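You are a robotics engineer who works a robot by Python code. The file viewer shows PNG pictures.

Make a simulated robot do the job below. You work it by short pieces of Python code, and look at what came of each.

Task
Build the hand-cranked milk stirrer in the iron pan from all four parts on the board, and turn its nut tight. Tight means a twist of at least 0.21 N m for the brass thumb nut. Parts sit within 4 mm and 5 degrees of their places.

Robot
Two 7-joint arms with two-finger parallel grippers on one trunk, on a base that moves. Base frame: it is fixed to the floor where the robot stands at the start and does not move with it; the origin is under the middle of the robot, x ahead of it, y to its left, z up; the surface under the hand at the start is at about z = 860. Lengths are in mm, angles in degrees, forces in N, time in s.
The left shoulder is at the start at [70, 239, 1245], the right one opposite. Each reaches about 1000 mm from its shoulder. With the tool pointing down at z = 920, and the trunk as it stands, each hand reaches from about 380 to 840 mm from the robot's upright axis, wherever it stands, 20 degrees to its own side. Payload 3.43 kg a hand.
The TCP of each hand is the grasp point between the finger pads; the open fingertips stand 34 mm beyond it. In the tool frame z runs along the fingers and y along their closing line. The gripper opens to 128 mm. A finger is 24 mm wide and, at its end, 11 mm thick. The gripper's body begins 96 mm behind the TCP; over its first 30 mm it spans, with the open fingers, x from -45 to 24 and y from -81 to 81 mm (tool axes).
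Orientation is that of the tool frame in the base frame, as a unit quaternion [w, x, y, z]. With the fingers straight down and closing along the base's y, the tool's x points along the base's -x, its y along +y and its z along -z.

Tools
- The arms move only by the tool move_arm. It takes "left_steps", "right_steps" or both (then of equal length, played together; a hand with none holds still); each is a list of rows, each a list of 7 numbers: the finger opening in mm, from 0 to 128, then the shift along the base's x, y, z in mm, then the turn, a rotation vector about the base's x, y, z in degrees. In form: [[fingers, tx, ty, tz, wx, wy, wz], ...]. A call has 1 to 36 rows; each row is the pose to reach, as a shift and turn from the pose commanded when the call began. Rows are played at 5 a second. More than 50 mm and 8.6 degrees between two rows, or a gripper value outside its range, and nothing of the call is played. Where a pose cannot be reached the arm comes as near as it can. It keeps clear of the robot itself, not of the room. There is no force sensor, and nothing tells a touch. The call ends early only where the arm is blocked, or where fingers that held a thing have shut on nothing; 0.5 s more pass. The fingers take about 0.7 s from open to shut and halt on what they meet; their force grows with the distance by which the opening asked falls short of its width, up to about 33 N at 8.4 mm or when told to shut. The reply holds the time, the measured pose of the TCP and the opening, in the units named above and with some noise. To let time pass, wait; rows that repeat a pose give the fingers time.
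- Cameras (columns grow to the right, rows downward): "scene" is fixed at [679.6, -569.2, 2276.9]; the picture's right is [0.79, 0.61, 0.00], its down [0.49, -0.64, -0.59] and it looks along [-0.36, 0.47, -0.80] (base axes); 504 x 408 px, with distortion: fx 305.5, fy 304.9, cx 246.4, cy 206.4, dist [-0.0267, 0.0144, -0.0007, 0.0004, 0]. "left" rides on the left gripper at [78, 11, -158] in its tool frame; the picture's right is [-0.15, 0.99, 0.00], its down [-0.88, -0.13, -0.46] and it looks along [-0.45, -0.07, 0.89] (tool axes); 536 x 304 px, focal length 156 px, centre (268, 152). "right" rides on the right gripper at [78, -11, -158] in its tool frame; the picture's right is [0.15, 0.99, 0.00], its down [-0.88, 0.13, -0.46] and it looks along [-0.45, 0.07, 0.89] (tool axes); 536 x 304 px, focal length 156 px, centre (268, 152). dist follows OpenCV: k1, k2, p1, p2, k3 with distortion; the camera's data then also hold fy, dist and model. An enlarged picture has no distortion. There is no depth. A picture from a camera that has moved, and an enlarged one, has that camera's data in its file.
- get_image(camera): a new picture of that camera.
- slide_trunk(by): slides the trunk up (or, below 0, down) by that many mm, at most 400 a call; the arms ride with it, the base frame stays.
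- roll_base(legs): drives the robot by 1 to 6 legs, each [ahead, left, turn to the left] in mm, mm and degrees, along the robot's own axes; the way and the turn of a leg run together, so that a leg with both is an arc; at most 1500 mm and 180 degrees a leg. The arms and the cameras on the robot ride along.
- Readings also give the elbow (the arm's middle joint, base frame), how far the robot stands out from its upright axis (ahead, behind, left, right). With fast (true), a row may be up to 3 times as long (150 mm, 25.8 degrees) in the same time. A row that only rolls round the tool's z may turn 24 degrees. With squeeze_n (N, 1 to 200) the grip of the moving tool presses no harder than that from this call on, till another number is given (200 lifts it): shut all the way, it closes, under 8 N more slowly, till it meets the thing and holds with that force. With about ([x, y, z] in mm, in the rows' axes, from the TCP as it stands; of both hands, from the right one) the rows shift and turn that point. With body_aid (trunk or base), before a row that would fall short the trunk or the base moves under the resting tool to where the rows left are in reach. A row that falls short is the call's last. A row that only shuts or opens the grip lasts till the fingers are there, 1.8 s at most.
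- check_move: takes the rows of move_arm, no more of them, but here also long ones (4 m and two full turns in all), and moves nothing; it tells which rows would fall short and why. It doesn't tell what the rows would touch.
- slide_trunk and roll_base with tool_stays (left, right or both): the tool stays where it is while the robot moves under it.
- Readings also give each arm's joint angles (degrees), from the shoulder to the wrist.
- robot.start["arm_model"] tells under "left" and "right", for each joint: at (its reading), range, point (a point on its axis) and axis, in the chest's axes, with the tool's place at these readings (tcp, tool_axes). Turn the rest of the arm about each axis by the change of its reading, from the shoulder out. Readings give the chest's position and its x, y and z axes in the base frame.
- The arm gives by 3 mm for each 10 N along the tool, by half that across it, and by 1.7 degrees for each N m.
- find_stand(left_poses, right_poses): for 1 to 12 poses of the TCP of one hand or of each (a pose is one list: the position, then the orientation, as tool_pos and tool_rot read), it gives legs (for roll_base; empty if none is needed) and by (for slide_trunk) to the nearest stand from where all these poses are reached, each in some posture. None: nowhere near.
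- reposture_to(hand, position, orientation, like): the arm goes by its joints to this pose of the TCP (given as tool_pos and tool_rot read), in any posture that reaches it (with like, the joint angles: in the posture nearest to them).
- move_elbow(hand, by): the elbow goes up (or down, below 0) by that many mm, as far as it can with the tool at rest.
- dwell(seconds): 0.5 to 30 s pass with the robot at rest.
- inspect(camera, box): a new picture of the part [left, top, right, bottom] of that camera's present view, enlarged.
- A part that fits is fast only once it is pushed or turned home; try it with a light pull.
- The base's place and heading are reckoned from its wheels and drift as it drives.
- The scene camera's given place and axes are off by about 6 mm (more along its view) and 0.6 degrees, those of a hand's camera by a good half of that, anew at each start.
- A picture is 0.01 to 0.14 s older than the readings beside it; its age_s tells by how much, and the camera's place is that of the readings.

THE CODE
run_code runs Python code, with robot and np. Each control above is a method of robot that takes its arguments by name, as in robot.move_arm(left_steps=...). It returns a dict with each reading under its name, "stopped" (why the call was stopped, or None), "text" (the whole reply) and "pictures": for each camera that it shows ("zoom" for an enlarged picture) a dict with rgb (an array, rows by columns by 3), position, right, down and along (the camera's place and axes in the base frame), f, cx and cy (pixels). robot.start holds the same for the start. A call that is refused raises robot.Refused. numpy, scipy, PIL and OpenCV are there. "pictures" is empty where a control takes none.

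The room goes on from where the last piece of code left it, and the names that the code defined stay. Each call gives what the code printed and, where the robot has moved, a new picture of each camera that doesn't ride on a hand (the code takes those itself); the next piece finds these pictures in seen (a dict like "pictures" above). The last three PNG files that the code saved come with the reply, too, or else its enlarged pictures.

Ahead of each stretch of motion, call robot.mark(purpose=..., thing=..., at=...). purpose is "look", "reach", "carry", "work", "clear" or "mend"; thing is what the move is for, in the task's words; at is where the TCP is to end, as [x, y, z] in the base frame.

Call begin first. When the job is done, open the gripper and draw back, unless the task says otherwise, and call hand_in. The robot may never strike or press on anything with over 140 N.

Request:
begin()

```text
The code runs in /workdir/runs/start0.
time_s: 0.0
left_tool_pos: [346.3, 460.6, 1195.9]
left_tool_rot: [-0.001, 0.0, 1.0, -0.001]
left_grip_width: 128.2
left_joint angles: [16.0, 111.0, 3.9, 128.9, 118.6, -92.6, 37.3]
left_elbow: [54.8, 640.6, 1402.8]
right_tool_pos: [358.7, 46.4, 1156.3]
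right_tool_rot: [-0.001, 0.001, 1.0, 0.0]
right_grip_width: 128.0
right_joint angles: [138.0, 5.8, -109.9, 123.2, -51.0, 57.5, -83.2]
right_elbow: [367.5, -251.1, 1553.1]
trunk travel left (down, up): [-725.0, 215.0]
robot x, y, heading: [-0.3, 0.7, -0.1]
stands out: [449.0, 299.0, 728.0, 332.0]
chest position: [3.3, 1.9, 1244.5]
chest axes: [[1.0, 0.0, -0.0024], [0.0, 1.0, -0.002], [0.0024, 0.002, 1.0]]
at 0 s; pictures: scene
```

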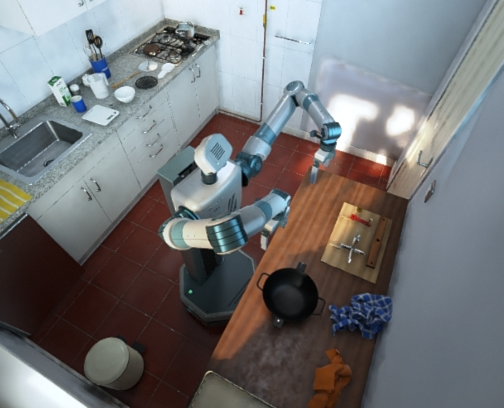

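```python
from PIL import Image
print(robot.start.keys())
for k,v in robot.start.items():
    if k not in('pictures',): print(k, v)
def save(p,n):
    Image.fromarray(p['rgb']).save(n)
r=robot.inspect(camera='scene',box=[310,190,410,290]); z1=r['pictures']['zoom']; save(z1,'z1.png'); print({k:v for k,v in z1.items() if k!='rgb'}, z1['rgb'].shape)
r=robot.inspect(camera='scene',box=[245,250,335,340]); z2=r['pictures']['zoom']; save(z2,'z2.png')
print({k:v for k,v in robot.start['pictures']['scene'].items() if k!='rgb'})
```

```text
dict_keys(['stopped', 'text', 'time_s', 'left_tool_pos', 'left_tool_rot', 'left_grip_width', 'left_joint angles', 'left_elbow', 'right_tool_pos', 'right_tool_rot', 'right_grip_width', 'right_joint angles', 'right_elbow', 'trunk travel left (down, up)', 'robot x, y, heading', 'stands out', 'chest position', 'chest axes', 'pictures', 'arm_model'])
stopped None
text time_s: 0.0
left_tool_pos: [346.3, 460.6, 1195.9]
left_tool_rot: [-0.001, 0.0, 1.0, -0.001]
left_grip_width: 128.2
left_joint angles: [16.0, 111.0, 3.9, 128.9, 118.6, -92.6, 37.3]
left_elbow: [54.8, 640.6, 1402.8]
right_tool_pos: [358.7, 46.4, 1156.3]
right_tool_rot: [-0.001, 0.001, 1.0, 0.0]
right_grip_width: 128.0
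right_joint angles: [138.0, 5.8, -109.9, 123.2, -51.0, 57.5, -83.2]
right_elbow: [367.5, -251.1, 1553.1]
trunk travel left (down, up): [-725.0, 215.0]
robot x, y, heading: [-0.3, 0.7, -0.1]
stands out: [449.0, 299.0, 728.0, 332.0]
chest position: [3.3, 1.9, 1244.5]
chest axes: [[1.0, 0.0, -0.0024], [0.0, 1.0, -0.002], [0.0024, 0.002, 1.0]]
time_s 0.0
left_tool_pos [346.3, 460.6, 1195.9]
left_tool_rot [-0.001, 0.0, 1.0, -0.001]
left_grip_width 128.2
left_joint angles [16.0, 111.0, 3.9, 128.9, 118.6, -92.6, 37.3]
left_elbow [54.8, 640.6, 1402.8]
right_tool_pos [358.7, 46.4, 1156.3]
right_tool_rot [-0.001, 0.001, 1.0, 0.0]
right_grip_width 128.0
right_joint angles [138.0, 5.8, -109.9, 123.2, -51.0, 57.5, -83.2]
right_elbow [367.5, -251.1, 1553.1]
trunk travel left (down, up) [-725.0, 215.0]
robot x, y, heading [-0.3, 0.7, -0.1]
stands out [449.0, 299.0, 728.0, 332.0]
chest position [3.3, 1.9, 1244.5]
chest axes [[1.0, 0.0, -0.0024], [0.0, 1.0, -0.002], [0.0024, 0.002, 1.0]]
arm_model {'left': {'at': [16.03, 111.03, 3.89, 128.89, 118.6, -92.56, 37.26], 'range': [[-66.0, 170.0], [-23.0, 147.0], [-147.0, 147.0], [2.0, 144.0], [-164.0, 164.0], [-115.0, 115.0], [-172.0, 172.0]], 'point': [[67.0, 160.8, 0.8], [67.0, 236.9, 1.0], [54.1, 356.8, 45.5], [54.8, 635.7, 160.5], [157.2, 593.7, 181.2], [339.1, 455.2, 191.7], [339.3, 455.4, 136.7]], 'axis': [[0.0, -1.0, -0.002], [0.9604, -0.0006, 0.2785], [0.0999, -0.9327, -0.3465], [0.3246, 0.3597, -0.8748], [-0.7948, 0.6051, -0.0461], [-0.6055, -0.7958, -0.0047], [-0.0039, -0.003, 1.0]], 'slides': [False, False, False, False, False, False, False], 'tcp': [340.0, 455.9, -44.3], 'tool_axes': [[-1.0, 0.0, -0.0039], [0.0, 1.0, 0.003], [0.0039, 0.003, -1.0]]}, 'right': {'at': [137.99, 5.81, -109.91, 123.19, -51.0, 57.52, -83.16], 'range': [[-66.0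, 170.0], [-23.0, 147.0], [-147.0, 147.0], [2.0, 144.0], [-164.0, 164.0], [-115.0, 115.0], [-172.0, 172.0]], 'point': [[67.0, -165.8, 0.2], [67.0, -241.9, 0.0], [152.3, -255.2, 95.2], [361.8, -255.4, 312.3], [375.0, -151.1, 272.1], [352.5, 41.0, 149.8], [352.8, 41.2, 94.8]], 'axis': [[0.0, -1.0, -0.002], [0.7446, 0.0013, -0.6675], [0.664, -0.1028, 0.7406], [-0.6771, 0.3374, 0.6539], [-0.0982, 0.8393, -0.5347], [-0.9929, -0.1189, -0.0043], [0.004, 0.0032, -1.0]], 'slides': [False, False, False, False, False, False, False], 'tcp': [353.5, 41.8, -86.2], 'tool_axes': [[-1.0, 0.0002, -0.004], [0.0001, 1.0, 0.0032], [0.004, 0.0032, -1.0]]}}
{'position': array([ 679.6, -569.2, 2276.9]), 'right': array([0.7913, 0.6114, 0.    ]), 'down': array([ 0.4915, -0.6362, -0.5947]), 'along': array([-0.3636,  0.4706, -0.804 ]), 'f': 1235.2, 'cx': -210.2, 'cy': 66.4, 'age_s': 0.035} (408, 504, 3)
{'position': array([ 679.6, -569.2, 2276.9]), 'right': array([0.7913, 0.6114, 0.    ]), 'down': array([ 0.4915, -0.6362, -0.5947]), 'along': array([-0.3636,  0.4706, -0.804 ]), 'f': 305.5, 'cx': 246.4, 'cy': 206.4, 'fy': 304.9, 'dist': array([-0.0267,  0.0144, -0.0007,  0.0004,  0.    ]), 'model': 'radial', 'age_s': 0.035}
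at 0 s; pictures: z1.png, z2.png
```

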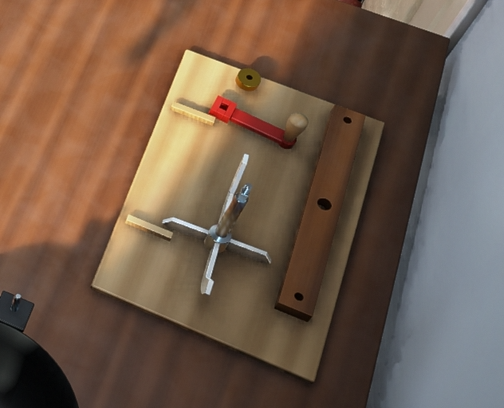

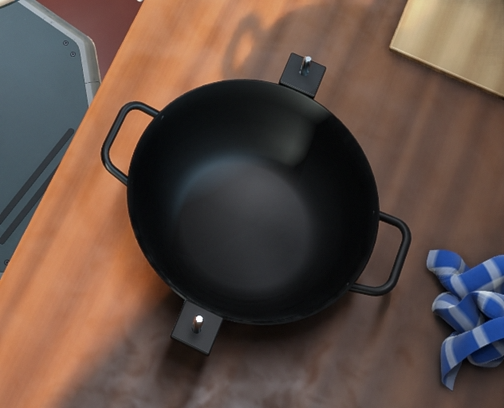

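```python
for c in ('left','right'):
    r=robot.get_image(camera=c); p=r['pictures'][c]; Image.fromarray(p['rgb']).resize((1072,608),Image.LANCZOS).save(c+'0.png'); print({k:v for k,v in p.items() if k!='rgb'})
    globals()[c+'0']=p
```

```text
{'position': array([ 268.1,  471.2, 1353.9]), 'right': array([ 1.471e-01,  9.891e-01, -8.000e-04]), 'down': array([ 0.8806, -0.1307,  0.4556]), 'along': array([ 0.4505, -0.0678, -0.8902]), 'f': 156.1, 'cx': 268.0, 'cy': 152.0, 'age_s': 0.029}
{'position': array([ 280. ,   35.1, 1314.1]), 'right': array([-1.478e-01,  9.890e-01,  3.000e-04]), 'down': array([0.8805, 0.1315, 0.4555]), 'along': array([ 0.4504,  0.0676, -0.8903]), 'f': 156.1, 'cx': 268.0, 'cy': 152.0, 'age_s': 0.025}
at 0 s; pictures: left0.png, right0.png
```

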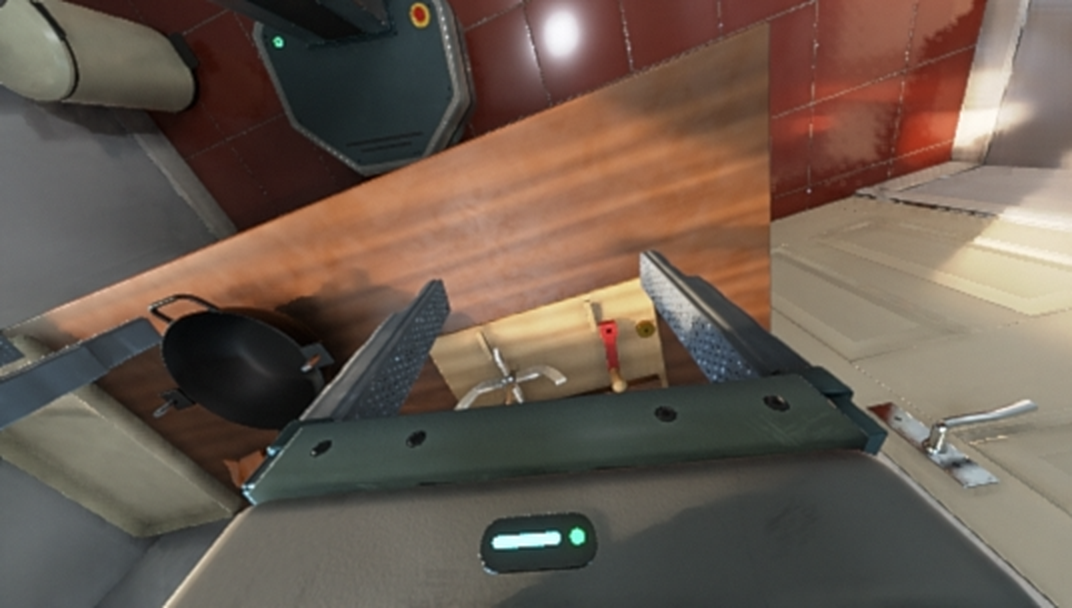

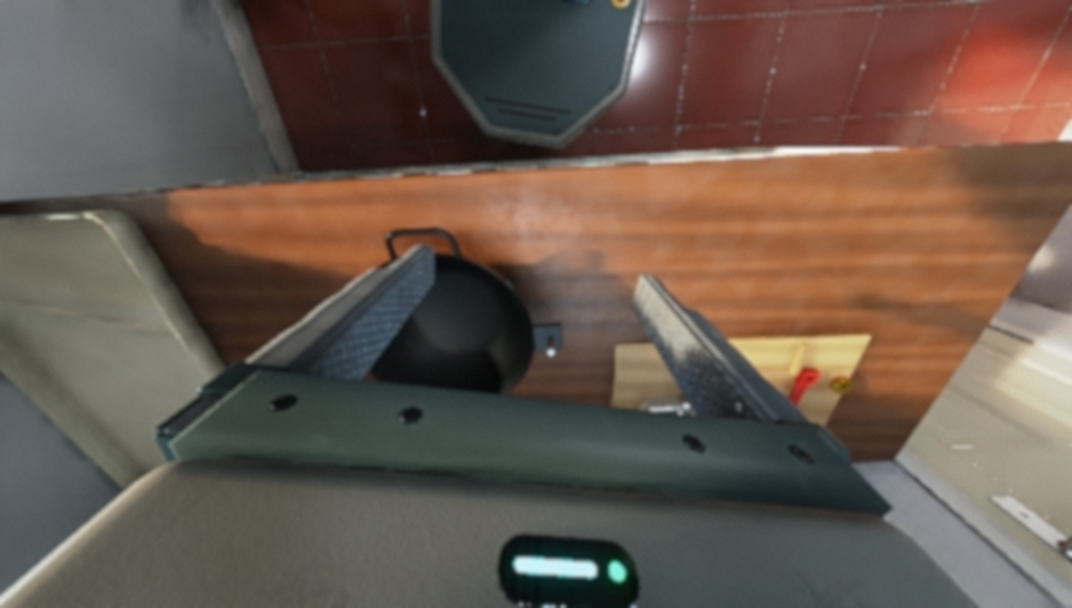

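```python
def zoom(cam,box,name,scale=2):
    r=robot.inspect(camera=cam,box=box); z=r['pictures']['zoom']
    im=Image.fromarray(z['rgb']); im=im.resize((im.width*scale,im.height*scale),Image.LANCZOS); im.save(name)
    z=dict(z); z['scale']=scale; Z[name]=z
    print(name,im.size,{k:(np.round(v,4).tolist() if isinstance(v,np.ndarray) else v) for k,v in z.items() if k!='rgb'})
    return z
Z={}
zoom('scene',[325,222,380,272],'a1.png')
zoom('scene',[335,195,390,240],'a2.png')
zoom('scene',[350,212,410,272],'a3.png')
```

```text
a1.png (1008, 816) {'position': [679.6, -569.2, 2276.9], 'right': [0.7913, 0.6114, 0.0], 'down': [0.4915, -0.6362, -0.5947], 'along': [-0.3636, 0.4706, -0.804], 'f': 2472.5, 'cx': -610.1, 'cy': -127.2, 'age_s': 0.035, 'scale': 2}
a2.png (1008, 816) {'position': [679.6, -569.2, 2276.9], 'right': [0.7913, 0.6114, 0.0], 'down': [0.4915, -0.6362, -0.5947], 'along': [-0.3636, 0.4706, -0.804], 'f': 2748.7, 'cx': -796.9, 'cy': 103.1, 'age_s': 0.035, 'scale': 2}
a3.png (1008, 816) {'position': [679.6, -569.2, 2276.9], 'right': [0.7913, 0.6114, 0.0], 'down': [0.4915, -0.6362, -0.5947], 'along': [-0.3636, 0.4706, -0.804], 'f': 2055.9, 'cx': -652.0, 'cy': -38.1, 'age_s': 0.035, 'scale': 2}
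at 0 s; pictures: a1.png, a2.png, a3.png
```

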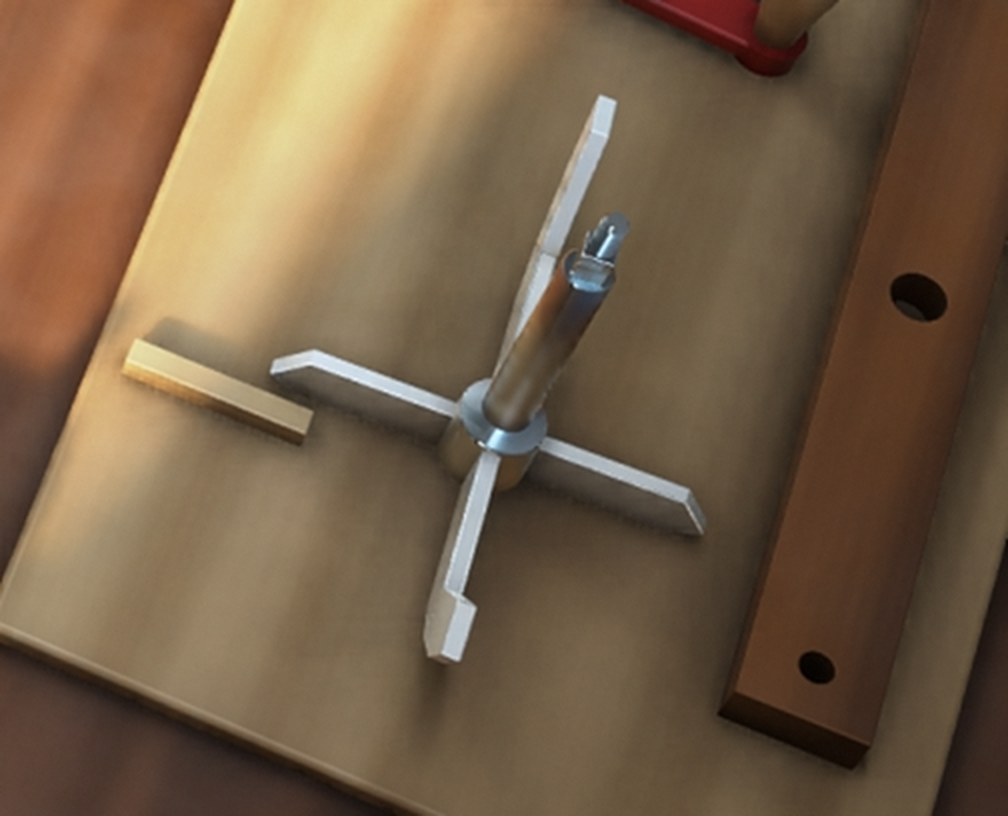

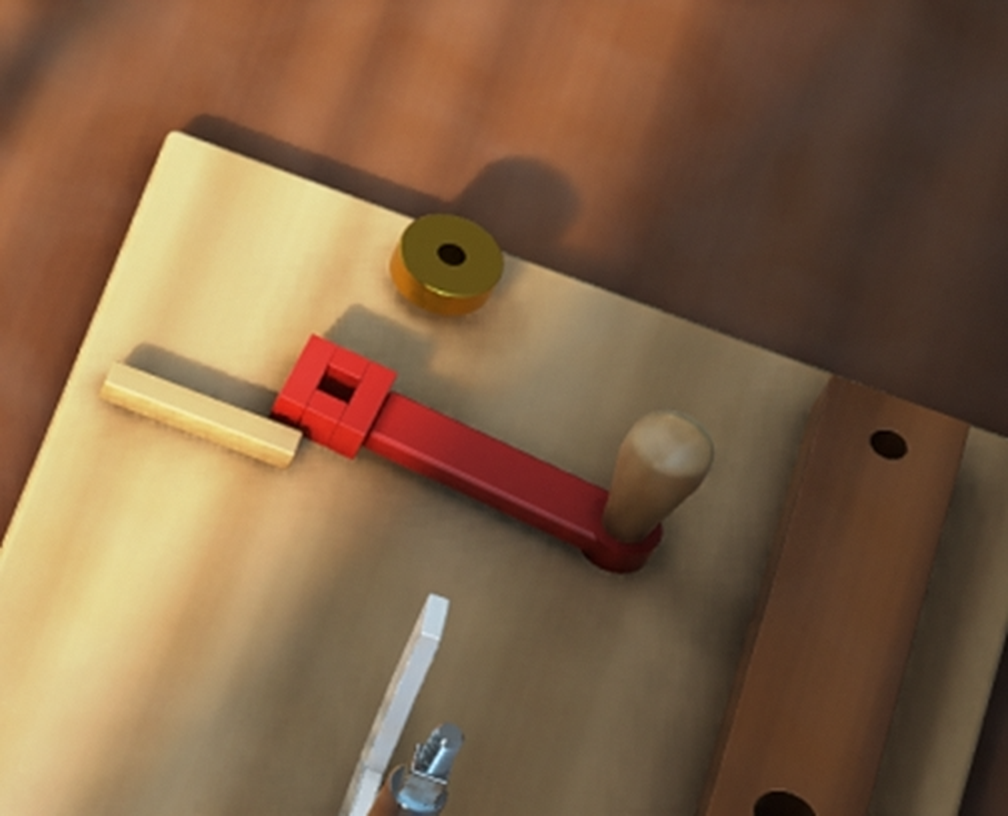

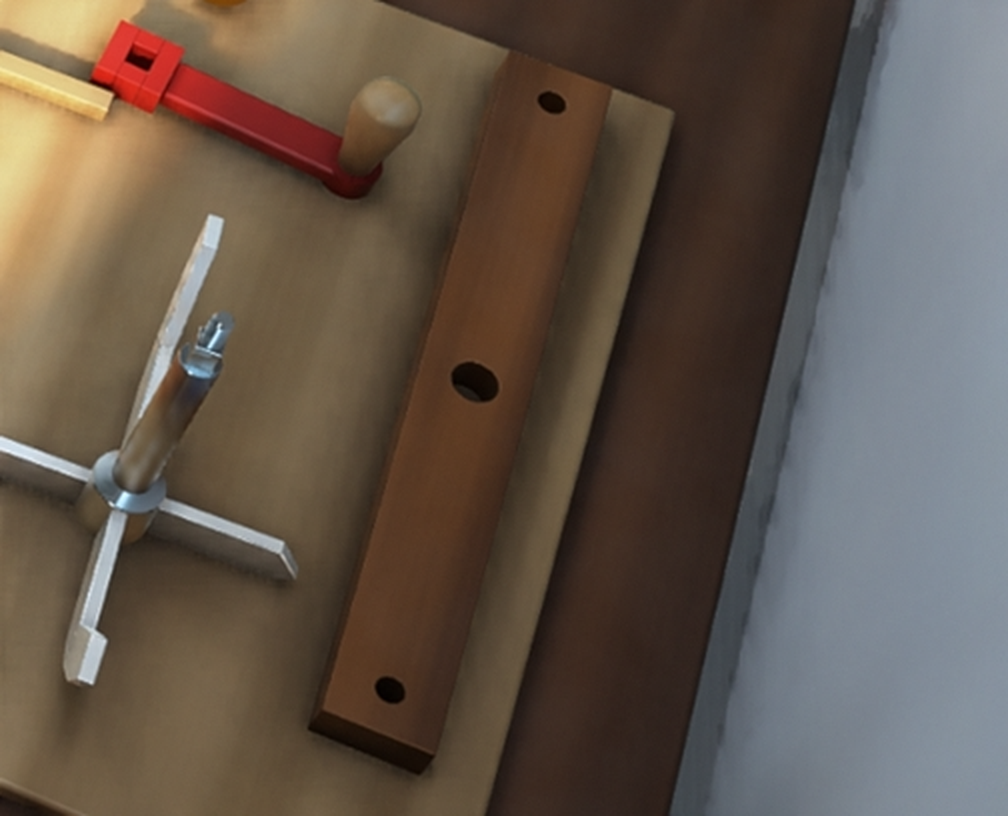

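```python
zoom('scene',[255,258,330,333],'b1.png')
zoom('left',[210,125,350,215],'b2.png')
zoom('left',[65,135,185,225],'b3.png')
```

```text
b1.png (1008, 816) {'position': [679.6, -569.2, 2276.9], 'right': [0.7913, 0.6114, 0.0], 'down': [0.4915, -0.6362, -0.5947], 'along': [-0.3636, 0.4706, -0.804], 'f': 1643.8, 'cx': 2.4, 'cy': -278.7, 'age_s': 0.035, 'scale': 2}
b2.png (1072, 608) {'position': [268.1, 471.2, 1353.9], 'right': [0.1471, 0.9891, -0.0008], 'down': [0.8806, -0.1307, 0.4556], 'along': [0.4505, -0.0678, -0.8902], 'f': 527.3, 'cx': 227.5, 'cy': 91.2, 'age_s': 0.029, 'scale': 2}
b3.png (1072, 608) {'position': [268.1, 471.2, 1353.9], 'right': [0.1471, 0.9891, -0.0008], 'down': [0.8806, -0.1307, 0.4556], 'along': [0.4505, -0.0678, -0.8902], 'f': 527.3, 'cx': 751.0, 'cy': 57.4, 'age_s': 0.029, 'scale': 2}
at 0 s; pictures: b1.png, b2.png, b3.png
```

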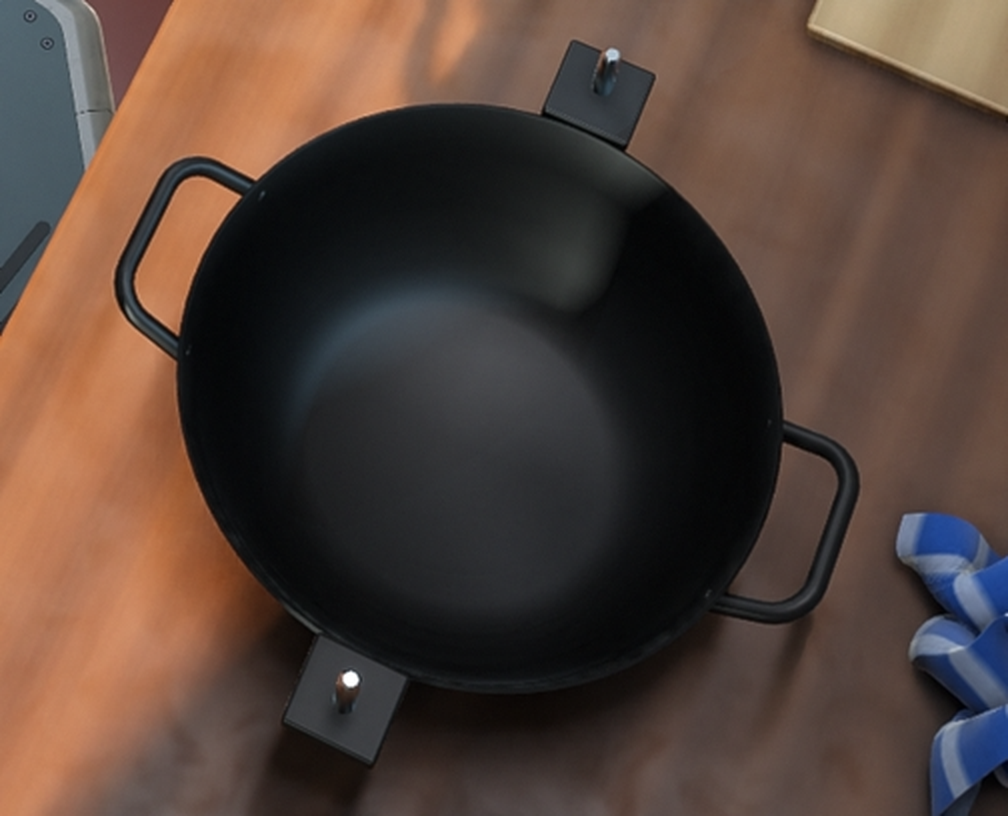

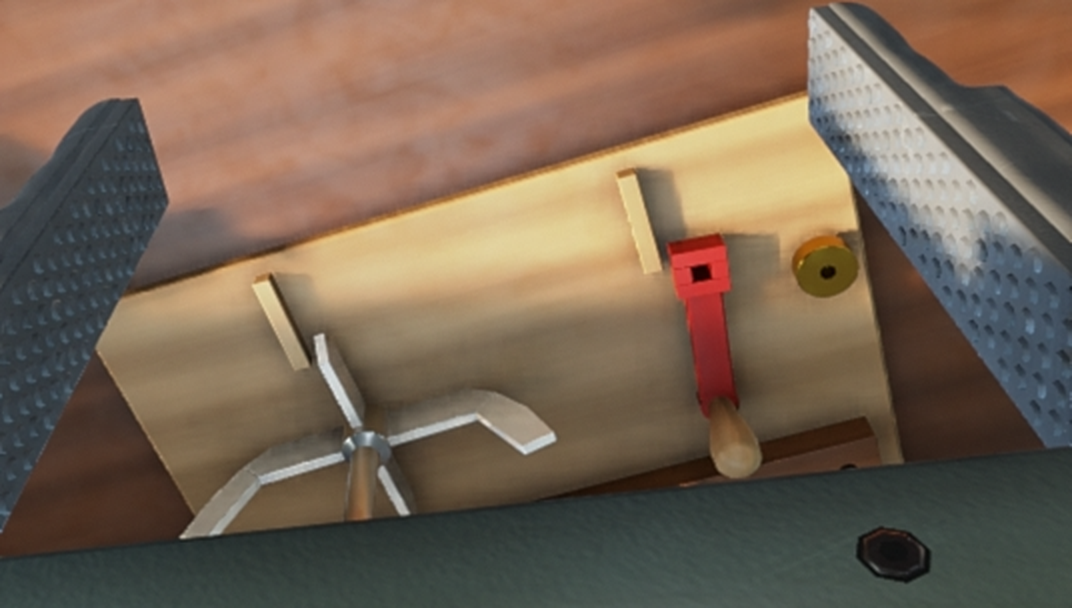

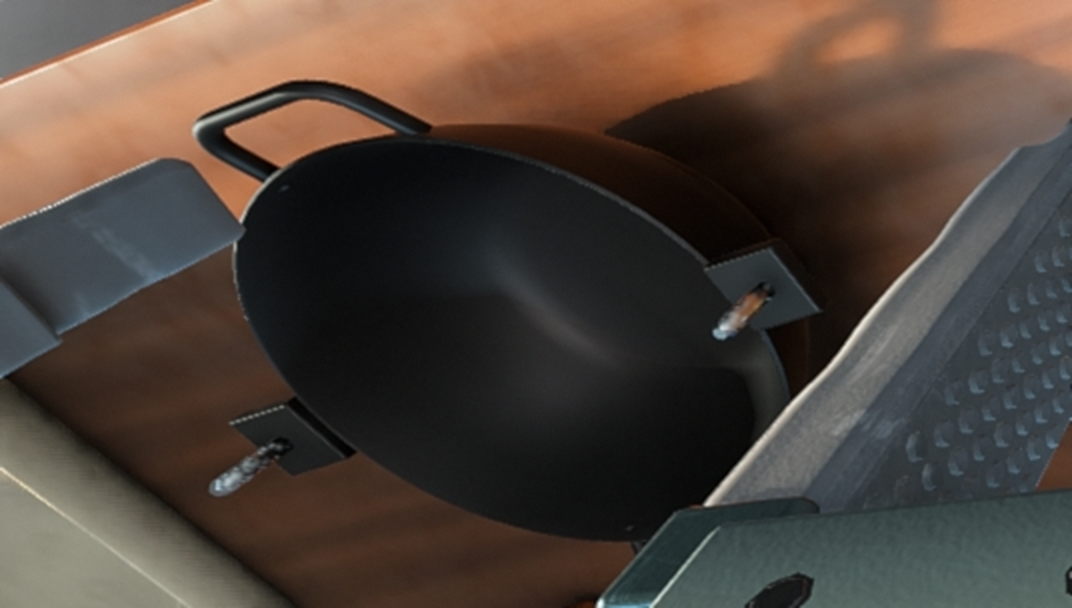

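```python
zoom('right',[175,110,310,205],'c1.png')
zoom('right',[300,155,440,225],'c2.png')
zoom('scene',[345,228,368,248],'c3.png')
```

```text
c1.png (1072, 608) {'position': [280.0, 35.1, 1314.1], 'right': [-0.1478, 0.989, 0.0003], 'down': [0.8805, 0.1315, 0.4555], 'along': [0.4504, 0.0676, -0.8903], 'f': 499.6, 'cx': 349.6, 'cy': 134.4, 'age_s': 0.025, 'scale': 2}
c2.png (1072, 608) {'position': [280.0, 35.1, 1314.1], 'right': [-0.1478, 0.989, 0.0003], 'down': [0.8805, 0.1315, 0.4555], 'along': [0.4504, 0.0676, -0.8903], 'f': 597.7, 'cx': -122.5, 'cy': 6.5, 'age_s': 0.025, 'scale': 2}
c3.png (1008, 816) {'position': [679.6, -569.2, 2276.9], 'right': [0.7913, 0.6114, 0.0], 'down': [0.4915, -0.6362, -0.5947], 'along': [-0.3636, 0.4706, -0.804], 'f': 4690.1, 'cx': -1443.8, 'cy': -284.0, 'age_s': 0.035, 'scale': 2}
at 0 s; pictures: c1.png, c2.png, c3.png
```

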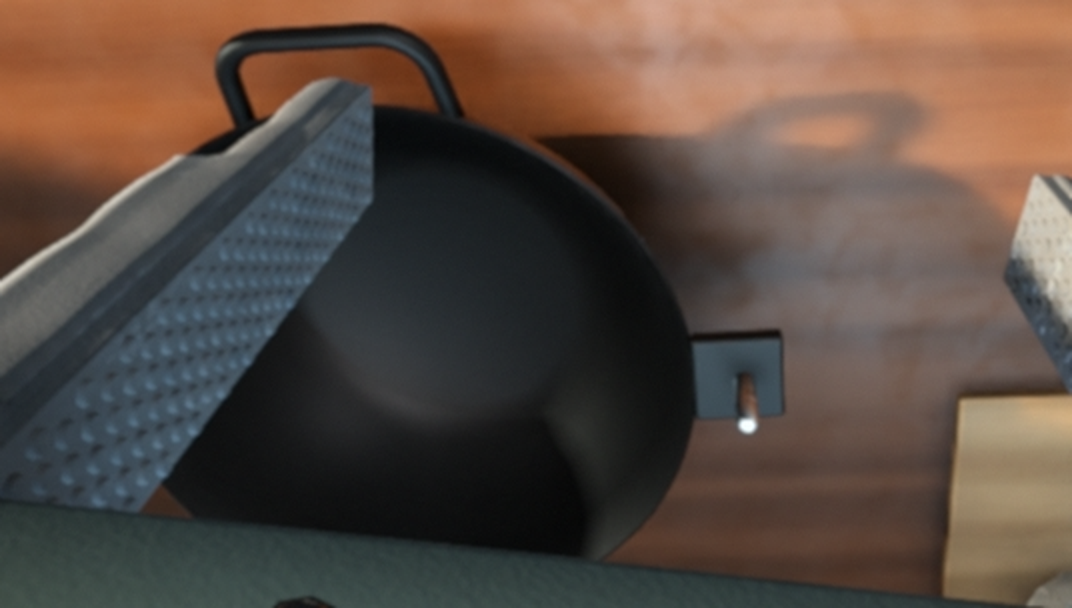

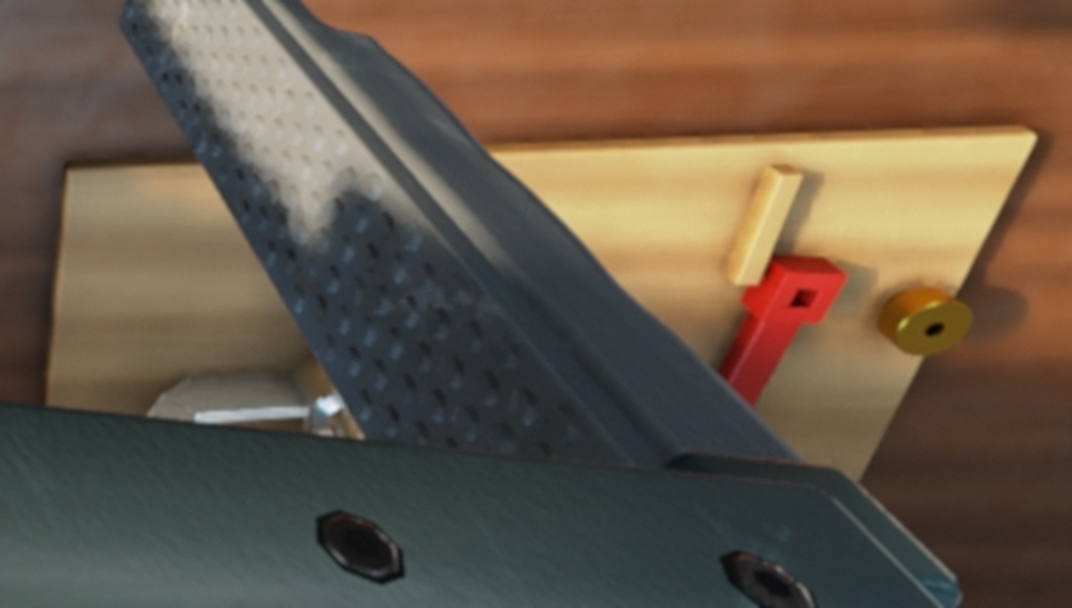

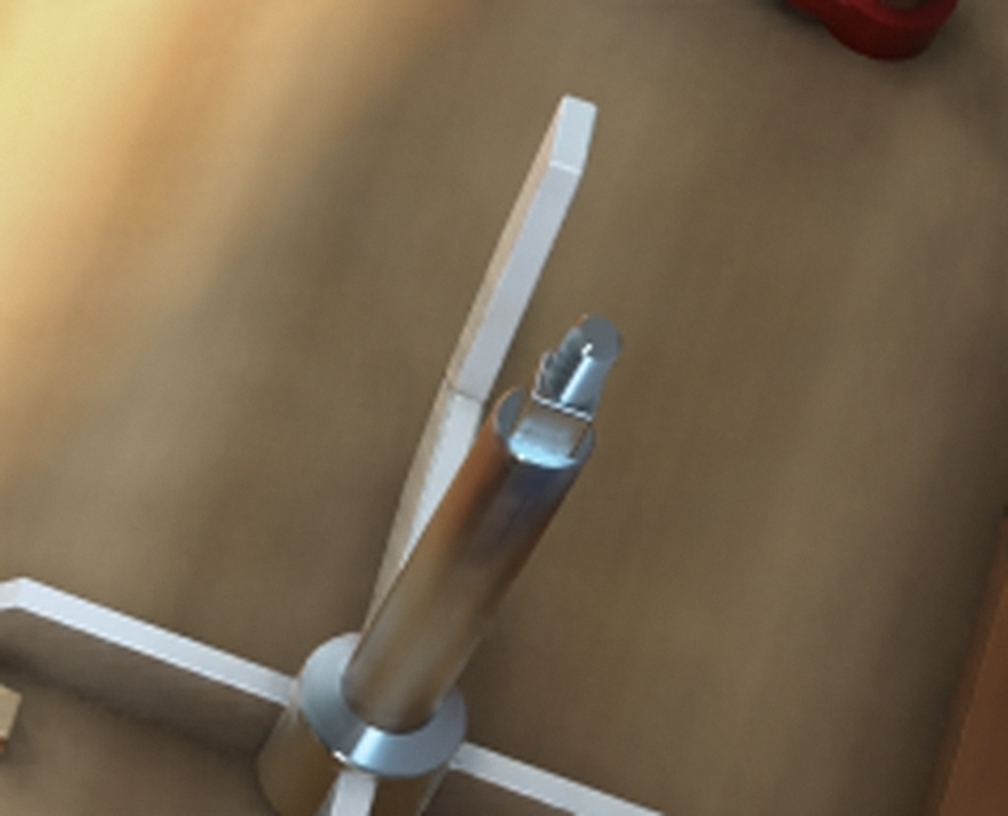

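```python
from scipy.spatial.transform import Rotation as Rot
from scipy.optimize import least_squares
np.set_printoptions(suppress=True,precision=2,linewidth=150)
CAM={'a1.png':'scene','a2.png':'scene','a3.png':'scene','b1.png':'scene','c3.png':'scene','b2.png':'left','b3.png':'left','c1.png':'right','c2.png':'right'}
for k,v in CAM.items(): Z[k]['cam']=v
def zoom(cam,box,name,scale=2,gamma=1.0):
    r=robot.inspect(camera=cam,box=[int(round(b)) for b in box]); z=r['pictures']['zoom']
    a=z['rgb']
    if gamma!=1: a=(255*(a/255.)**gamma).astype(np.uint8)
    im=Image.fromarray(a); im=im.resize((im.width*scale,im.height*scale),Image.LANCZOS); im.save(name+'.png')
    z=dict(z); z['scale']=scale; z['cam']=cam; Z[name+'.png']=z
    return z
def full(cam,name,scale=2):
    r=robot.get_image(camera=cam); z=dict(r['pictures'][cam])
    im=Image.fromarray(z['rgb']); im=im.resize((im.width*scale,im.height*scale),Image.LANCZOS); im.save(name+'.png')
    z['scale']=scale; z['cam']=cam; Z[name+'.png']=z
    return z
COR={c:np.zeros(6) for c in('scene','left','right')}
def campose(n,cor=None):
    z=Z[n+'.png'] if isinstance(n,str) else n
    c=(cor or COR)[z['cam']]
    R=np.array([z['right'],z['down'],z['along']]).T
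    U,_,Vt=np.linalg.svd(R); R=U@Vt
    return z['position']+R@c[:3], R@Rot.from_rotvec(np.radians(c[3:])).as_matrix(), z
def proj(n,P,cor=None):
    o,R,z=campose(n,cor); q=(np.asarray(P,float)-o)@R
    return np.stack([z['cx']+z['f']*q[...,0]/q[...,2], z['cy']+z['f']*q[...,1]/q[...,2]],-1)*z['scale']
def ray(n,uv,cor=None):
    o,R,z=campose(n,cor); s=z['scale']
    d=R@np.array([(uv[0]/s-z['cx'])/z['f'],(uv[1]/s-z['cy'])/z['f'],1]); return o,d/np.linalg.norm(d)
def onz(n,uv,zz):
    o,d=ray(n,uv); return o+d*(zz-o[2])/d[2]
def tri(obs):
    A=np.zeros((3,3));b=np.zeros(3)
    for n,uv in obs.items():
        o,d=ray(n,uv); M=np.eye(3)-np.outer(d,d); A+=M;b+=M@o
    return np.linalg.solve(A,b)
OBS={
'nut':{'a2':(451,254),'b2':(827,271),'c2':(934,329)},
'sq':{'a2':(340,382),'b2':(701,272),'c2':(804,298)},
'bNL':{'a2':(172,131),'c2':(1032,128)},
'bNR':{'b1':(808,28),'c1':(960,398),'c2':(67,166)},
'pinLtop':{'b1':(612,53),'b3':(720,333),'c1':(748,425)},
'pinLbase':{'b1':(602,88),'b3':(765,290),'c1':(745,378)},
'pinRtop':{'b1':(350,679),'b3':(217,489)},
'pinRbase':{'b1':(344,706),'b3':(283,444)},
'lugL1':{'b1':(572,40),'b3':(771,248),'c1':(780,337)},
'lugL2':{'b1':(656,74),'b3':(820,311),'c1':(784,414)},
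'lugR1':{'b1':(283,722),'b3':(230,423)},
'lugR2':{'b1':(372,765),'b3':(294,476)},
'knob':{'a2':(670,443),'b2':(738,460)},
'hubA':{'a2':(315,335),'b2':(671,253),'c2':(789,274)},
'hubB':{'a2':(397,373),'b2':(726,245),'c2':(846,276)},
}
def bundle(OBS,verbose=True,extra=None):
    names=list(OBS); cams=['scene','left','right']
    x0=np.concatenate([COR[c] for c in cams]+[tri(OBS[k]) for k in names])
    sig={'scene':np.array([5,5,9,.5,.5,.5]),'left':np.array([2.5,2.5,3.5,.3,.3,.3]),'right':np.array([2.5,2.5,3.5,.3,.3,.3])}
    def un(x): return {c:x[6*i:6*i+6] for i,c in enumerate(cams)},{k:x[18+3*i:21+3*i] for i,k in enumerate(names)}
    def res(x):
        cor,P=un(x); r=[cor[c]/sig[c] for c in cams]
        for k in names:
            for n,uv in OBS[k].items():
                z=Z[n+'.png']; d=np.linalg.norm(P[k]-z['position'])
                s=np.hypot(1.5,0.35*z['f']*z['scale']/d if z['cam']!='scene' else 0)
                r.append((proj(n,P[k],cor)-uv)/s)
        if extra: r.append(extra(cor,P))
        return np.concatenate(r)
    s=least_squares(res,x0,loss='soft_l1',f_scale=2); cor,P=un(s.x)
    C=np.linalg.inv(s.jac.T@s.jac); sd=np.sqrt(np.diag(C))
    COR.update(cor)
    if verbose:
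        for i,c in enumerate(cams): print(c,cor[c],'+-',sd[6*i:6*i+6])
        for i,k in enumerate(names): print(k,P[k],'+-',sd[18+3*i:21+3*i],{n:np.round(proj(n,P[k])-uv,1).tolist() for n,uv in OBS[k].items()})
    return P
P=bundle(OBS)
```

```text
scene [ 1.94 -0.4  -6.56 -0.16  0.18 -0.02] +- [4.45 4.63 8.66 0.2  0.18 0.29]
left [-1.88 -0.11 -2.43  0.05  0.26 -0.27] +- [2.52 2.18 3.11 0.26 0.26 0.22]
right [ 1.47 -0.13  2.99 -0.01 -0.37  0.48] +- [2.28 2.13 3.26 0.25 0.29 0.25]
nut [579.01 618.41 891.93] +- [3.73 4.11 5.48] {'a2': [1.2, -1.2], 'b2': [-2.2, -0.4], 'c2': [-0.4, -0.9]}
sq [572.89 555.05 888.36] +- [3.63 3.76 5.31] {'a2': [0.8, -0.4], 'b2': [-1.3, -0.3], 'c2': [0.1, -0.7]}
bNL [484.51 628.24 868.02] +- [3.44 4.39 5.98] {'a2': [0.0, 0.5], 'c2': [0.5, -0.1]}
bNR [561.59 214.71 870.  ] +- [3.59 3.   5.15] {'b1': [0.0, -0.0], 'c1': [-0.0, -0.8], 'c2': [-0.0, 0.6]}
pinLtop [511.18  87.86 986.9 ] +- [3.24 2.7  4.16] {'b1': [1.3, 0.3], 'b3': [-0.9, 0.0], 'c1': [0.5, -1.3]}
pinLbase [511.61  87.46 954.11] +- [3.3  2.77 4.39] {'b1': [0.3, -0.4], 'b3': [0.0, -1.0], 'c1': [-0.8, 0.7]}
pinRtop [ 567.82 -198.5   984.82] +- [3.93 3.59 4.93] {'b1': [-0.9, -0.2], 'b3': [0.6, 1.0]}
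pinRbase [ 569.02 -199.52  953.77] +- [4.   3.64 5.11] {'b1': [-0.7, -0.1], 'b3': [0.5, 0.8]}
lugL1 [489.67  99.51 953.22] +- [3.19 2.74 4.4 ] {'b1': [1.8, 0.7], 'b3': [-1.7, -1.9], 'c1': [0.9, 0.1]}
lugL2 [527.05 107.44 954.3 ] +- [3.34 2.75 4.36] {'b1': [0.4, 0.0], 'b3': [-0.3, -0.3], 'c1': [0.1, -0.1]}
lugR1 [ 553.37 -218.76  952.49] +- [3.99 3.71 5.18] {'b1': [-0.9, -0.2], 'b3': [0.7, 1.0]}
lugR2 [ 590.33 -210.67  952.41] +- [4.11 3.7  5.17] {'b1': [0.4, 0.1], 'b3': [-0.3, -0.5]}
knob [663.46 561.56 929.78] +- [3.98 3.91 5.02] {'a2': [1.2, -0.8], 'b2': [-3.1, -2.0]}
hubA [566.75 552.28 880.92] +- [3.69 4.02 5.54] {'a2': [-3.4, 56.1], 'b2': [20.0, 2.0], 'c2': [3.9, 1.2]}
hubB [582.23 594.75 856.58] +- [3.77 4.22 5.75] {'a2': [-1.9, -1.4], 'b2': [34.9, 1.7], 'c2': [-26.4, 1.2]}
at 0 s; pictures: none, as the robot has not moved
```

```python
OBS['hubA']={'a2':(315,335),'b2':(726,245),'c2':(846,276)}
OBS['hubB']={'a2':(397,373),'b2':(731,290),'c2':(820,322)}
OBS['bladeN']={'a1':(316,353),'b2':(323,361)}
OBS['bladeL']={'a1':(607,98),'b2':(553,435)}
OBS['strip1']={'a1':(136,339),'b2':(269,277)}
OBS['strip2']={'a2':(116,361),'b2':(636,173),'c2':(802,172)}
P=bundle(OBS)
print('pin dist',np.linalg.norm(P['pinLbase']-P['pinRbase']),np.linalg.norm(P['pinLtop']-P['pinRtop']))
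for zz in (868,880,884,888):
    h=[onz('a3',uv,zz) for uv in[(551.5,102.5),(475,382),(390,689.5)]]
    print(zz,h,np.linalg.norm(h[0]-h[2]), 'w',np.linalg.norm(onz('a3',(322,711),zz)-onz('a3',(435,755),zz)))
zb=868
print('bridge bottom corners',onz('a1',(719,714),zb),onz('a1',(856,769),zb))
for zz in (880,884,888): print(zz,onz('a1',(735,692),zz),onz('a1',(871,746),zz))
print('hub centre', tri({'a1':(503,416),'b2':(366,449)}))
for zz in (960,980,1000,1020,1040): print(zz,onz('c3',(600,338),zz),onz('c3',(546,425),zz))
```

```text
scene [ 0.41 -0.24 -3.52 -0.07  0.25  0.06] +- [4.3  4.52 8.01 0.19 0.18 0.27]
left [-1.13 -0.63 -3.13  0.02  0.04 -0.34] +- [2.37 2.19 3.11 0.25 0.23 0.21]
right [ 0.75  0.63  3.84  0.03 -0.19  0.41] +- [2.15 2.13 3.31 0.25 0.25 0.24]
nut [577.87 617.98 893.69] +- [3.57 3.77 5.09] {'a2': [-0.2, -0.4], 'b2': [0.4, 0.6], 'c2': [-0.7, -0.2]}
sq [571.7  554.61 890.28] +- [3.48 3.45 4.94] {'a2': [-0.5, 0.4], 'b2': [0.8, 0.7], 'c2': [0.3, 0.0]}
bNL [483.69 629.41 868.67] +- [3.34 4.02 5.5 ] {'a2': [0.0, 1.0], 'c2': [1.1, -0.2]}
bNR [560.04 214.72 872.66] +- [3.42 2.74 4.85] {'b1': [-0.2, 0.2], 'c1': [0.1, -0.7], 'c2': [0.2, 0.8]}
pinLtop [509.67  88.07 989.6 ] +- [3.11 2.48 3.96] {'b1': [1.2, 0.3], 'b3': [-0.8, 0.0], 'c1': [0.5, -1.2]}
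pinLbase [510.08  87.69 957.05] +- [3.16 2.54 4.16] {'b1': [0.2, -0.5], 'b3': [0.2, -0.9], 'c1': [-1.0, 0.7]}
pinRtop [ 565.88 -197.8   988.56] +- [3.73 3.33 4.57] {'b1': [-0.7, -0.1], 'b3': [0.5, 0.7]}
pinRbase [ 567.03 -198.79  957.68] +- [3.8  3.38 4.72] {'b1': [-0.5, -0.1], 'b3': [0.4, 0.6]}
lugL1 [488.26  99.68 956.17] +- [3.07 2.51 4.17] {'b1': [1.7, 0.8], 'b3': [-1.6, -1.6], 'c1': [1.0, -0.0]}
lugL2 [525.48 107.6  957.12] +- [3.19 2.52 4.13] {'b1': [0.1, 0.0], 'b3': [-0.1, -0.2], 'c1': [-0.0, 0.1]}
lugR1 [ 551.41 -217.95  956.49] +- [3.79 3.44 4.77] {'b1': [-0.8, -0.2], 'b3': [0.6, 0.9]}
lugR2 [ 588.24 -209.93  956.35] +- [3.89 3.43 4.77] {'b1': [0.6, 0.1], 'b3': [-0.5, -0.7]}
knob [662.2  561.18 931.48] +- [3.77 3.54 4.67] {'a2': [0.5, -0.4], 'b2': [-1.1, -0.8]}
hubA [557.72 567.49 889.13] +- [3.44 3.5  4.99] {'a2': [0.3, -0.3], 'b2': [-0.4, 0.5], 'c2': [-0.1, -0.8]}
hubB [584.11 569.13 890.12] +- [3.54 3.53 4.98] {'a2': [0.3, -0.8], 'b2': [-0.5, -0.8], 'c2': [-0.8, 0.3]}
bladeN [597.57 350.67 894.88] +- [3.46 2.86 4.62] {'a1': [-1.1, 0.3], 'b2': [1.7, 1.7]}
bladeL [631.18 467.6  933.05] +- [3.57 3.12 4.5 ] {'a1': [0.2, -0.1], 'b2': [-0.3, -0.2]}
strip1 [548.4  329.06 881.35] +- [3.3  2.73 4.64] {'a1': [-0.2, 0.0], 'b2': [0.3, 0.3]}
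strip2 [512.53 525.69 882.85] +- [3.26 3.27 4.95] {'a2': [-0.4, -0.0], 'b2': [0.5, -0.8], 'c2': [-0.4, 1.2]}
pin dist 292.09202955253875 291.3408558735109
868 [array([714.88, 654.56, 868.  ]), array([743.55, 508.9 , 868.  ]), array([771.92, 363.33, 868.  ])] 296.7571176421599 w 41.838575425158275
880 [array([714.59, 644.14, 880.  ]), array([743.02, 499.72, 880.  ]), array([771.14, 355.4 , 880.  ])] 294.23486918310255 w 41.48297390417795
884 [array([714.5 , 640.67, 884.  ]), array([742.84, 496.66, 884.  ]), array([770.89, 352.75, 884.  ])] 293.3941196967501 w 41.364440063851276
888 [array([714.4, 637.2, 888. ]), array([742.67, 493.61, 888.  ]), array([770.63, 350.1 , 888.  ])] 292.55337021039765 w 41.2459062235245
bridge bottom corners [754.44 329.54 868.  ] [795.75 338.1  868.  ]
880 [754.61 331.81 880.  ] [795.31 340.38 880.  ]
884 [754.4  329.23 884.  ] [794.98 337.77 884.  ]
888 [754.19 326.65 888.  ] [794.65 335.17 888.  ]
hub centre [655.39 363.13 899.91]
960 [654.87 406.42 960.  ] [655.02 385.85 960.  ]
980 [655.27 391.61 980.  ] [655.41 371.36 980.  ]
1000 [ 655.66  376.81 1000.  ] [ 655.81  356.86 1000.  ]
1020 [ 656.06  362.01 1020.  ] [ 656.2   342.37 1020.  ]
1040 [ 656.46  347.21 1040.  ] [ 656.6   327.88 1040.  ]
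at 0 s; pictures: none, as the robot has not moved
```

```python
from scipy.interpolate import PchipInterpolator, CubicSpline
def q2R(q): return Rot.from_quat([q[1],q[2],q[3],q[0]])
def R2q(R): q=R.as_quat(); return [float(q[3]),float(q[0]),float(q[1]),float(q[2])]
R0=q2R([0,0,1,0])
def down(yaw): return Rot.from_euler('z',yaw,degrees=True)*R0
def side(al,p):
    al,p=np.radians([al,p]); z=np.array([-np.cos(al)*np.cos(p),-np.sin(al)*np.cos(p),-np.sin(p)]); x=np.array([-np.cos(al)*np.sin(p),-np.sin(al)*np.sin(p),np.cos(p)])
    return Rot.from_matrix(np.array([x,np.cross(z,x),z]).T)
rs=[robot.get_image(camera='left') for i in range(8)]
print(rs[0]['text'])
for r in rs: print(r.get('left_tool_pos'),r.get('left_tool_rot'),r['pictures']['left']['position'],r['pictures']['left']['along'].tolist(),r['pictures']['left']['right'].tolist())
LP=[[655,363,990]+R2q(down(13)),[538,-55,985]+R2q(down(-20)),[738,516,909]+R2q(down(-79)),[738,516,1080]+R2q(down(-79)),[533,-30,1000]+R2q(down(-79)),[580,555,909]+R2q(down(4)),[538,-60,1020]+R2q(down(-110)),[578,618,915]+R2q(down(90)),[538,-55,1040]+R2q(down(90))]
r=robot.find_stand(left_poses=LP); print(r['text'])
r=robot.find_stand(right_poses=[[500,-155,1030]+R2q(side(-110,30)),[430,-240,1070]+R2q(side(-120,25))]); print(r['text'])
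for uv in [(168,0),(0,335)]: print('edge',onz('b1',uv,860))
```

```text
taken
None None [ 268.1  471.2 1353.9] [0.4505, -0.0678, -0.8902] [0.1471, 0.9891, -0.0008]
None None [ 268.1  471.2 1353.9] [0.4505, -0.0678, -0.8902] [0.1471, 0.9891, -0.0008]
None None [ 268.1  471.2 1353.9] [0.4505, -0.0678, -0.8902] [0.1471, 0.9891, -0.0008]
None None [ 268.1  471.2 1353.9] [0.4505, -0.0678, -0.8902] [0.1471, 0.9891, -0.0008]
None None [ 268.1  471.2 1353.9] [0.4505, -0.0678, -0.8902] [0.1471, 0.9891, -0.0008]
None None [ 268.1  471.2 1353.9] [0.4505, -0.0678, -0.8902] [0.1471, 0.9891, -0.0008]
None None [ 268.1  471.2 1353.9] [0.4505, -0.0678, -0.8902] [0.1471, 0.9891, -0.0008]
None None [ 268.1  471.2 1353.9] [0.4505, -0.0678, -0.8902] [0.1471, 0.9891, -0.0008]
legs: [[0.0, 0.0, -30.0]]
by: 0.0
legs: []
by: 0.0
edge [309.53  48.52 860.  ]
edge [ 346.84 -131.55  860.  ]
at 0 s; pictures: scene
```

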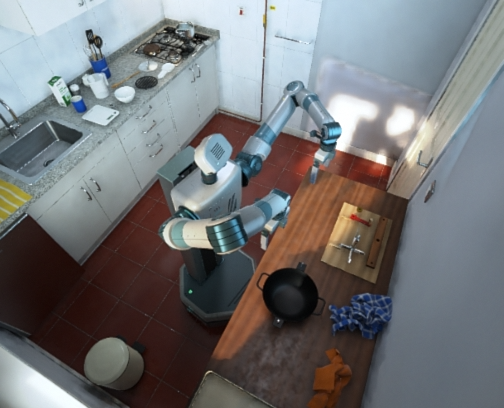

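```python
for p in LP:
    r=robot.find_stand(left_poses=[p]); print(p[:3],r['text'].replace('\n',' '))
CMD={'left':[np.array([346.3,460.6,1195.9]),R0,128.],'right':[np.array([358.7,46.4,1156.3]),R0,128.]}
def row(h,p,R,g): 
    return [float(g)]+[float(v) for v in (np.asarray(p)-CMD[h][0])]+[float(v) for v in (R*CMD[h][1].inv()).as_rotvec(degrees=True)]
seq=[([655,363,1090],13),([655,363,990],13),([655,363,1120],13),([538,-55,1120],-20),([538,-55,985],-20)]
Rs=side(-120,25)
r=robot.check_move(left_steps=[row('left',p,down(y),60) for p,y in seq],right_steps=[row('right',[430,-240,1070],Rs,60)]*5); print(r['text'])
seq=[([738,516,1080],-79),([738,516,909],-79),([580,555,1000],4),([580,555,909],4),([578,618,915],90)]
r=robot.check_move(left_steps=[row('left',p,down(y),60) for p,y in seq]); print(r['text'])
```

```text
[655, 363, 990] legs: [] by: 0.0
[538, -55, 985] legs: [] by: 0.0
[738, 516, 909] legs: [[0.0, 0.0, -30.0]] by: -100.0
[738, 516, 1080] legs: [[0.0, 0.0, -30.0]] by: 0.0
[533, -30, 1000] legs: [] by: 0.0
[580, 555, 909] legs: [] by: 0.0
[538, -60, 1020] legs: [] by: 0.0
[578, 618, 915] legs: [[0.0, 0.0, -15.0]] by: 0.0
[538, -55, 1040] legs: [] by: 0.0
left hand would fall short: row 4, 5 (row 4: joint 1, 2 at its end (1 is at the shoulder); short by 228.0 mm and 18.0 degrees; another posture of the arm reaches the last pose; with body_aid the robot looks for a place from which the rows are in reach)
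left hand would fall short: row 2, 3 (row 2: joint 1, 2 at its end (1 is at the shoulder); short by 114.0 mm and 0.0 degrees; another posture of the arm reaches the last pose; with body_aid the robot looks for a place from which the rows are in reach)
at 0 s; pictures: scene
```

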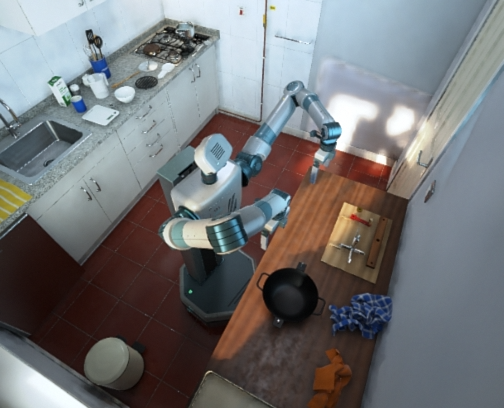

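```python
AM=robot.start['arm_model']
CH=[np.array(robot.start['chest position']),np.array(robot.start['chest axes']).T]
def fk(h,q,ch=None):
    ch=ch or CH
    m=AM[h]; R=np.eye(3); t=np.zeros(3); pts=[]
    for i in range(7):
        a=np.array(m['axis'][i]); a=a/np.linalg.norm(a); p=np.array(m['point'][i])
        pts.append(R@p+t)
        Ri=Rot.from_rotvec(a*np.radians(q[i]-m['at'][i])).as_matrix()
        t=t+R@(p-Ri@p); R=R@Ri
    pos=R@np.array(m['tcp'])+t; Rt=R@np.array(m['tool_axes']).T
    return ch[0]+ch[1]@pos, Rot.from_matrix(ch[1]@Rt), ch[0]+np.array(pts)@ch[1].T
def ik(h,p,R,q0,ch=None,w=0.02):
    rg=np.array(AM[h]['range']); 
    def f(q):
        pp,RR,_=fk(h,q,ch); return np.concatenate([pp-p,4*(RR*R.inv()).as_rotvec(degrees=True),w*(q-q0)])
    s=least_squares(f,np.clip(q0,rg[:,0]+3,rg[:,1]-3),bounds=(rg[:,0]+2,rg[:,1]-2)); return s.x,np.linalg.norm(s.fun[:6])
print(fk('left',AM['left']['at'])[0],fk('right',AM['right']['at'])[0])
for dz in (0,-100):
  ch=[CH[0]+[0,0,dz],CH[1]]
  for q0 in ([60,40,50,70,100,-70,0],[90,30,80,70,90,-80,0]):
    print('dz',dz,q0)
    for p in LP:
        q,e=ik('left',np.array(p[:3]),q2R(p[3:]),np.array(q0,float),ch); print(p[:3],q.round(0),round(e,1),fk('left',q,ch)[2][3].round(0))
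```

```text
[ 343.19  457.71 1198.47] [ 356.59   43.53 1157.37]
dz 0 [60, 40, 50, 70, 100, -70, 0]
[655, 363, 990] [  62.   42.  -45.   88.   67. -113.   46.] 0.0 [ 374.  509. 1106.]
[538, -55, 985] [  68.    6.  -66.   99.   70. -113.   64.] 0.0 [ 474.  254. 1100.]
[738, 516, 909] [  63.   35.  -33.   46.   45. -101.  -83.] 0.0 [ 406.  469. 1105.]
[738, 516, 1080] [  79.   38.  -41.   48.   53. -113.  -80.] 0.0 [ 421.  483. 1203.]
[533, -30, 1000] [  70.    9.  -66.  102.   74. -113.    6.] 0.0 [ 477.  280. 1113.]
[580, 555, 909] [  36.   50.  -13.   86.   53. -113.   10.] 0.0 [ 261.  560. 1033.]
[538, -60, 1020] [  73.    6.  -67.   98.   75. -113.  -24.] 0.0 [ 485.  250. 1132.]
[578, 618, 915] [  37.   50.   -7.   77.   48. -113.   84.] 0.0 [ 263.  563. 1040.]
[538, -55, 1040] [  75.    6.  -65.   96.   77. -113.  170.] 21.0 [ 488.  255. 1144.]
dz 0 [90, 30, 80, 70, 90, -80, 0]
[655, 363, 990] [  62.   42.  -45.   88.   67. -113.   46.] 0.0 [ 374.  509. 1106.]
[538, -55, 985] [  68.    6.  -66.   99.   70. -113.   64.] 0.0 [ 474.  254. 1100.]
[738, 516, 909] [ 92.   5. 118.  46.  68.  71.  54.] 0.0 [ 495.  302. 1243.]
[738, 516, 1080] [105.   3. 112.  48.  63.  83.  54.] 0.0 [ 486.  292. 1340.]
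[533, -30, 1000] [  77.  -21.  145.    4.  162. -113.  -63.] 364.0 [ 460.  103. 1126.]
[580, 555, 909] [  36.   49.  -13.   86.   53. -113.    9.] 0.0 [ 261.  559. 1032.]
[538, -60, 1020] [118. -21. 145. 105. -96. -84. 170.] 270.4 [ 443.  103. 1410.]
[578, 618, 915] [  58.    9.   58.   77.  -48. -113.   22.] 0.0 [ 436.  332. 1040.]
[538, -55, 1040] [  75.    6.  -65.   96.   77. -113.  170.] 21.0 [ 488.  255. 1144.]
dz -100 [60, 40, 50, 70, 100, -70, 0]
[655, 363, 990] [  79.   46.  -58.   87.   80. -113.   50.] 0.0 [ 387.  526. 1100.]
[538, -55, 985] [  81.    6.  -67.   98.   84. -113.   68.] 0.0 [ 496.  255. 1093.]
[738, 516, 909] [  71.   36.  -34.   50.   48. -110.  -81.] 0.0 [ 415.  478. 1053.]
[738, 516, 1080] [  96.   38.  -62.   39.   68. -113.  -81.] 0.0 [ 424.  477. 1196.]
[533, -30, 1000] [  83.   10.  -67.  101.   87. -113.   10.] 0.0 [ 496.  280. 1106.]
[580, 555, 909] [  52.   60.  -30.   88.   69. -113.   18.] 0.0 [ 267.  601. 1024.]
[538, -60, 1020] [  86.    5.  -67.   96.   88. -113.  -21.] 0.0 [ 499.  250. 1126.]
[578, 618, 915] [  52.   61.  -27.   79.   66. -113.   93.] 0.0 [ 262.  607. 1032.]
[538, -55, 1040] [ 118.    8. -107.   95.  118.  -77.  170.] 0.1 [ 452.  266. 1340.]
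dz -100 [90, 30, 80, 70, 90, -80, 0]
[655, 363, 990] [  79.   46.  -58.   87.   80. -113.   50.] 0.0 [ 387.  526. 1100.]
[538, -55, 985] [  81.    6.  -67.   98.   84. -113.   68.] 0.0 [ 496.  255. 1093.]
[738, 516, 909] [100.   3. 116.  50.  65.  77.  53.] 0.0 [ 492.  292. 1206.]
[738, 516, 1080] [109.   5. 105.  39.  65.  94.  58.] 0.0 [ 473.  309. 1276.]
[533, -30, 1000] [  87.  -21.  145.    4.  162. -113.  -69.] 376.5 [ 475.  103. 1094.]
[580, 555, 909] [  52.   60.  -30.   88.   69. -113.   18.] 0.0 [ 267.  601. 1024.]
[538, -60, 1020] [ 131.  -21.  145.  111. -101.  -86.  170.] 276.2 [ 395.  103. 1392.]
[578, 618, 915] [  52.   61.  -27.   79.   66. -113.   93.] 0.0 [ 262.  607. 1032.]
[538, -55, 1040] [ 118.    8. -107.   95.  118.  -77.  170.] 0.1 [ 452.  266. 1340.]
at 0 s; pictures: none, as the robot has not moved
```

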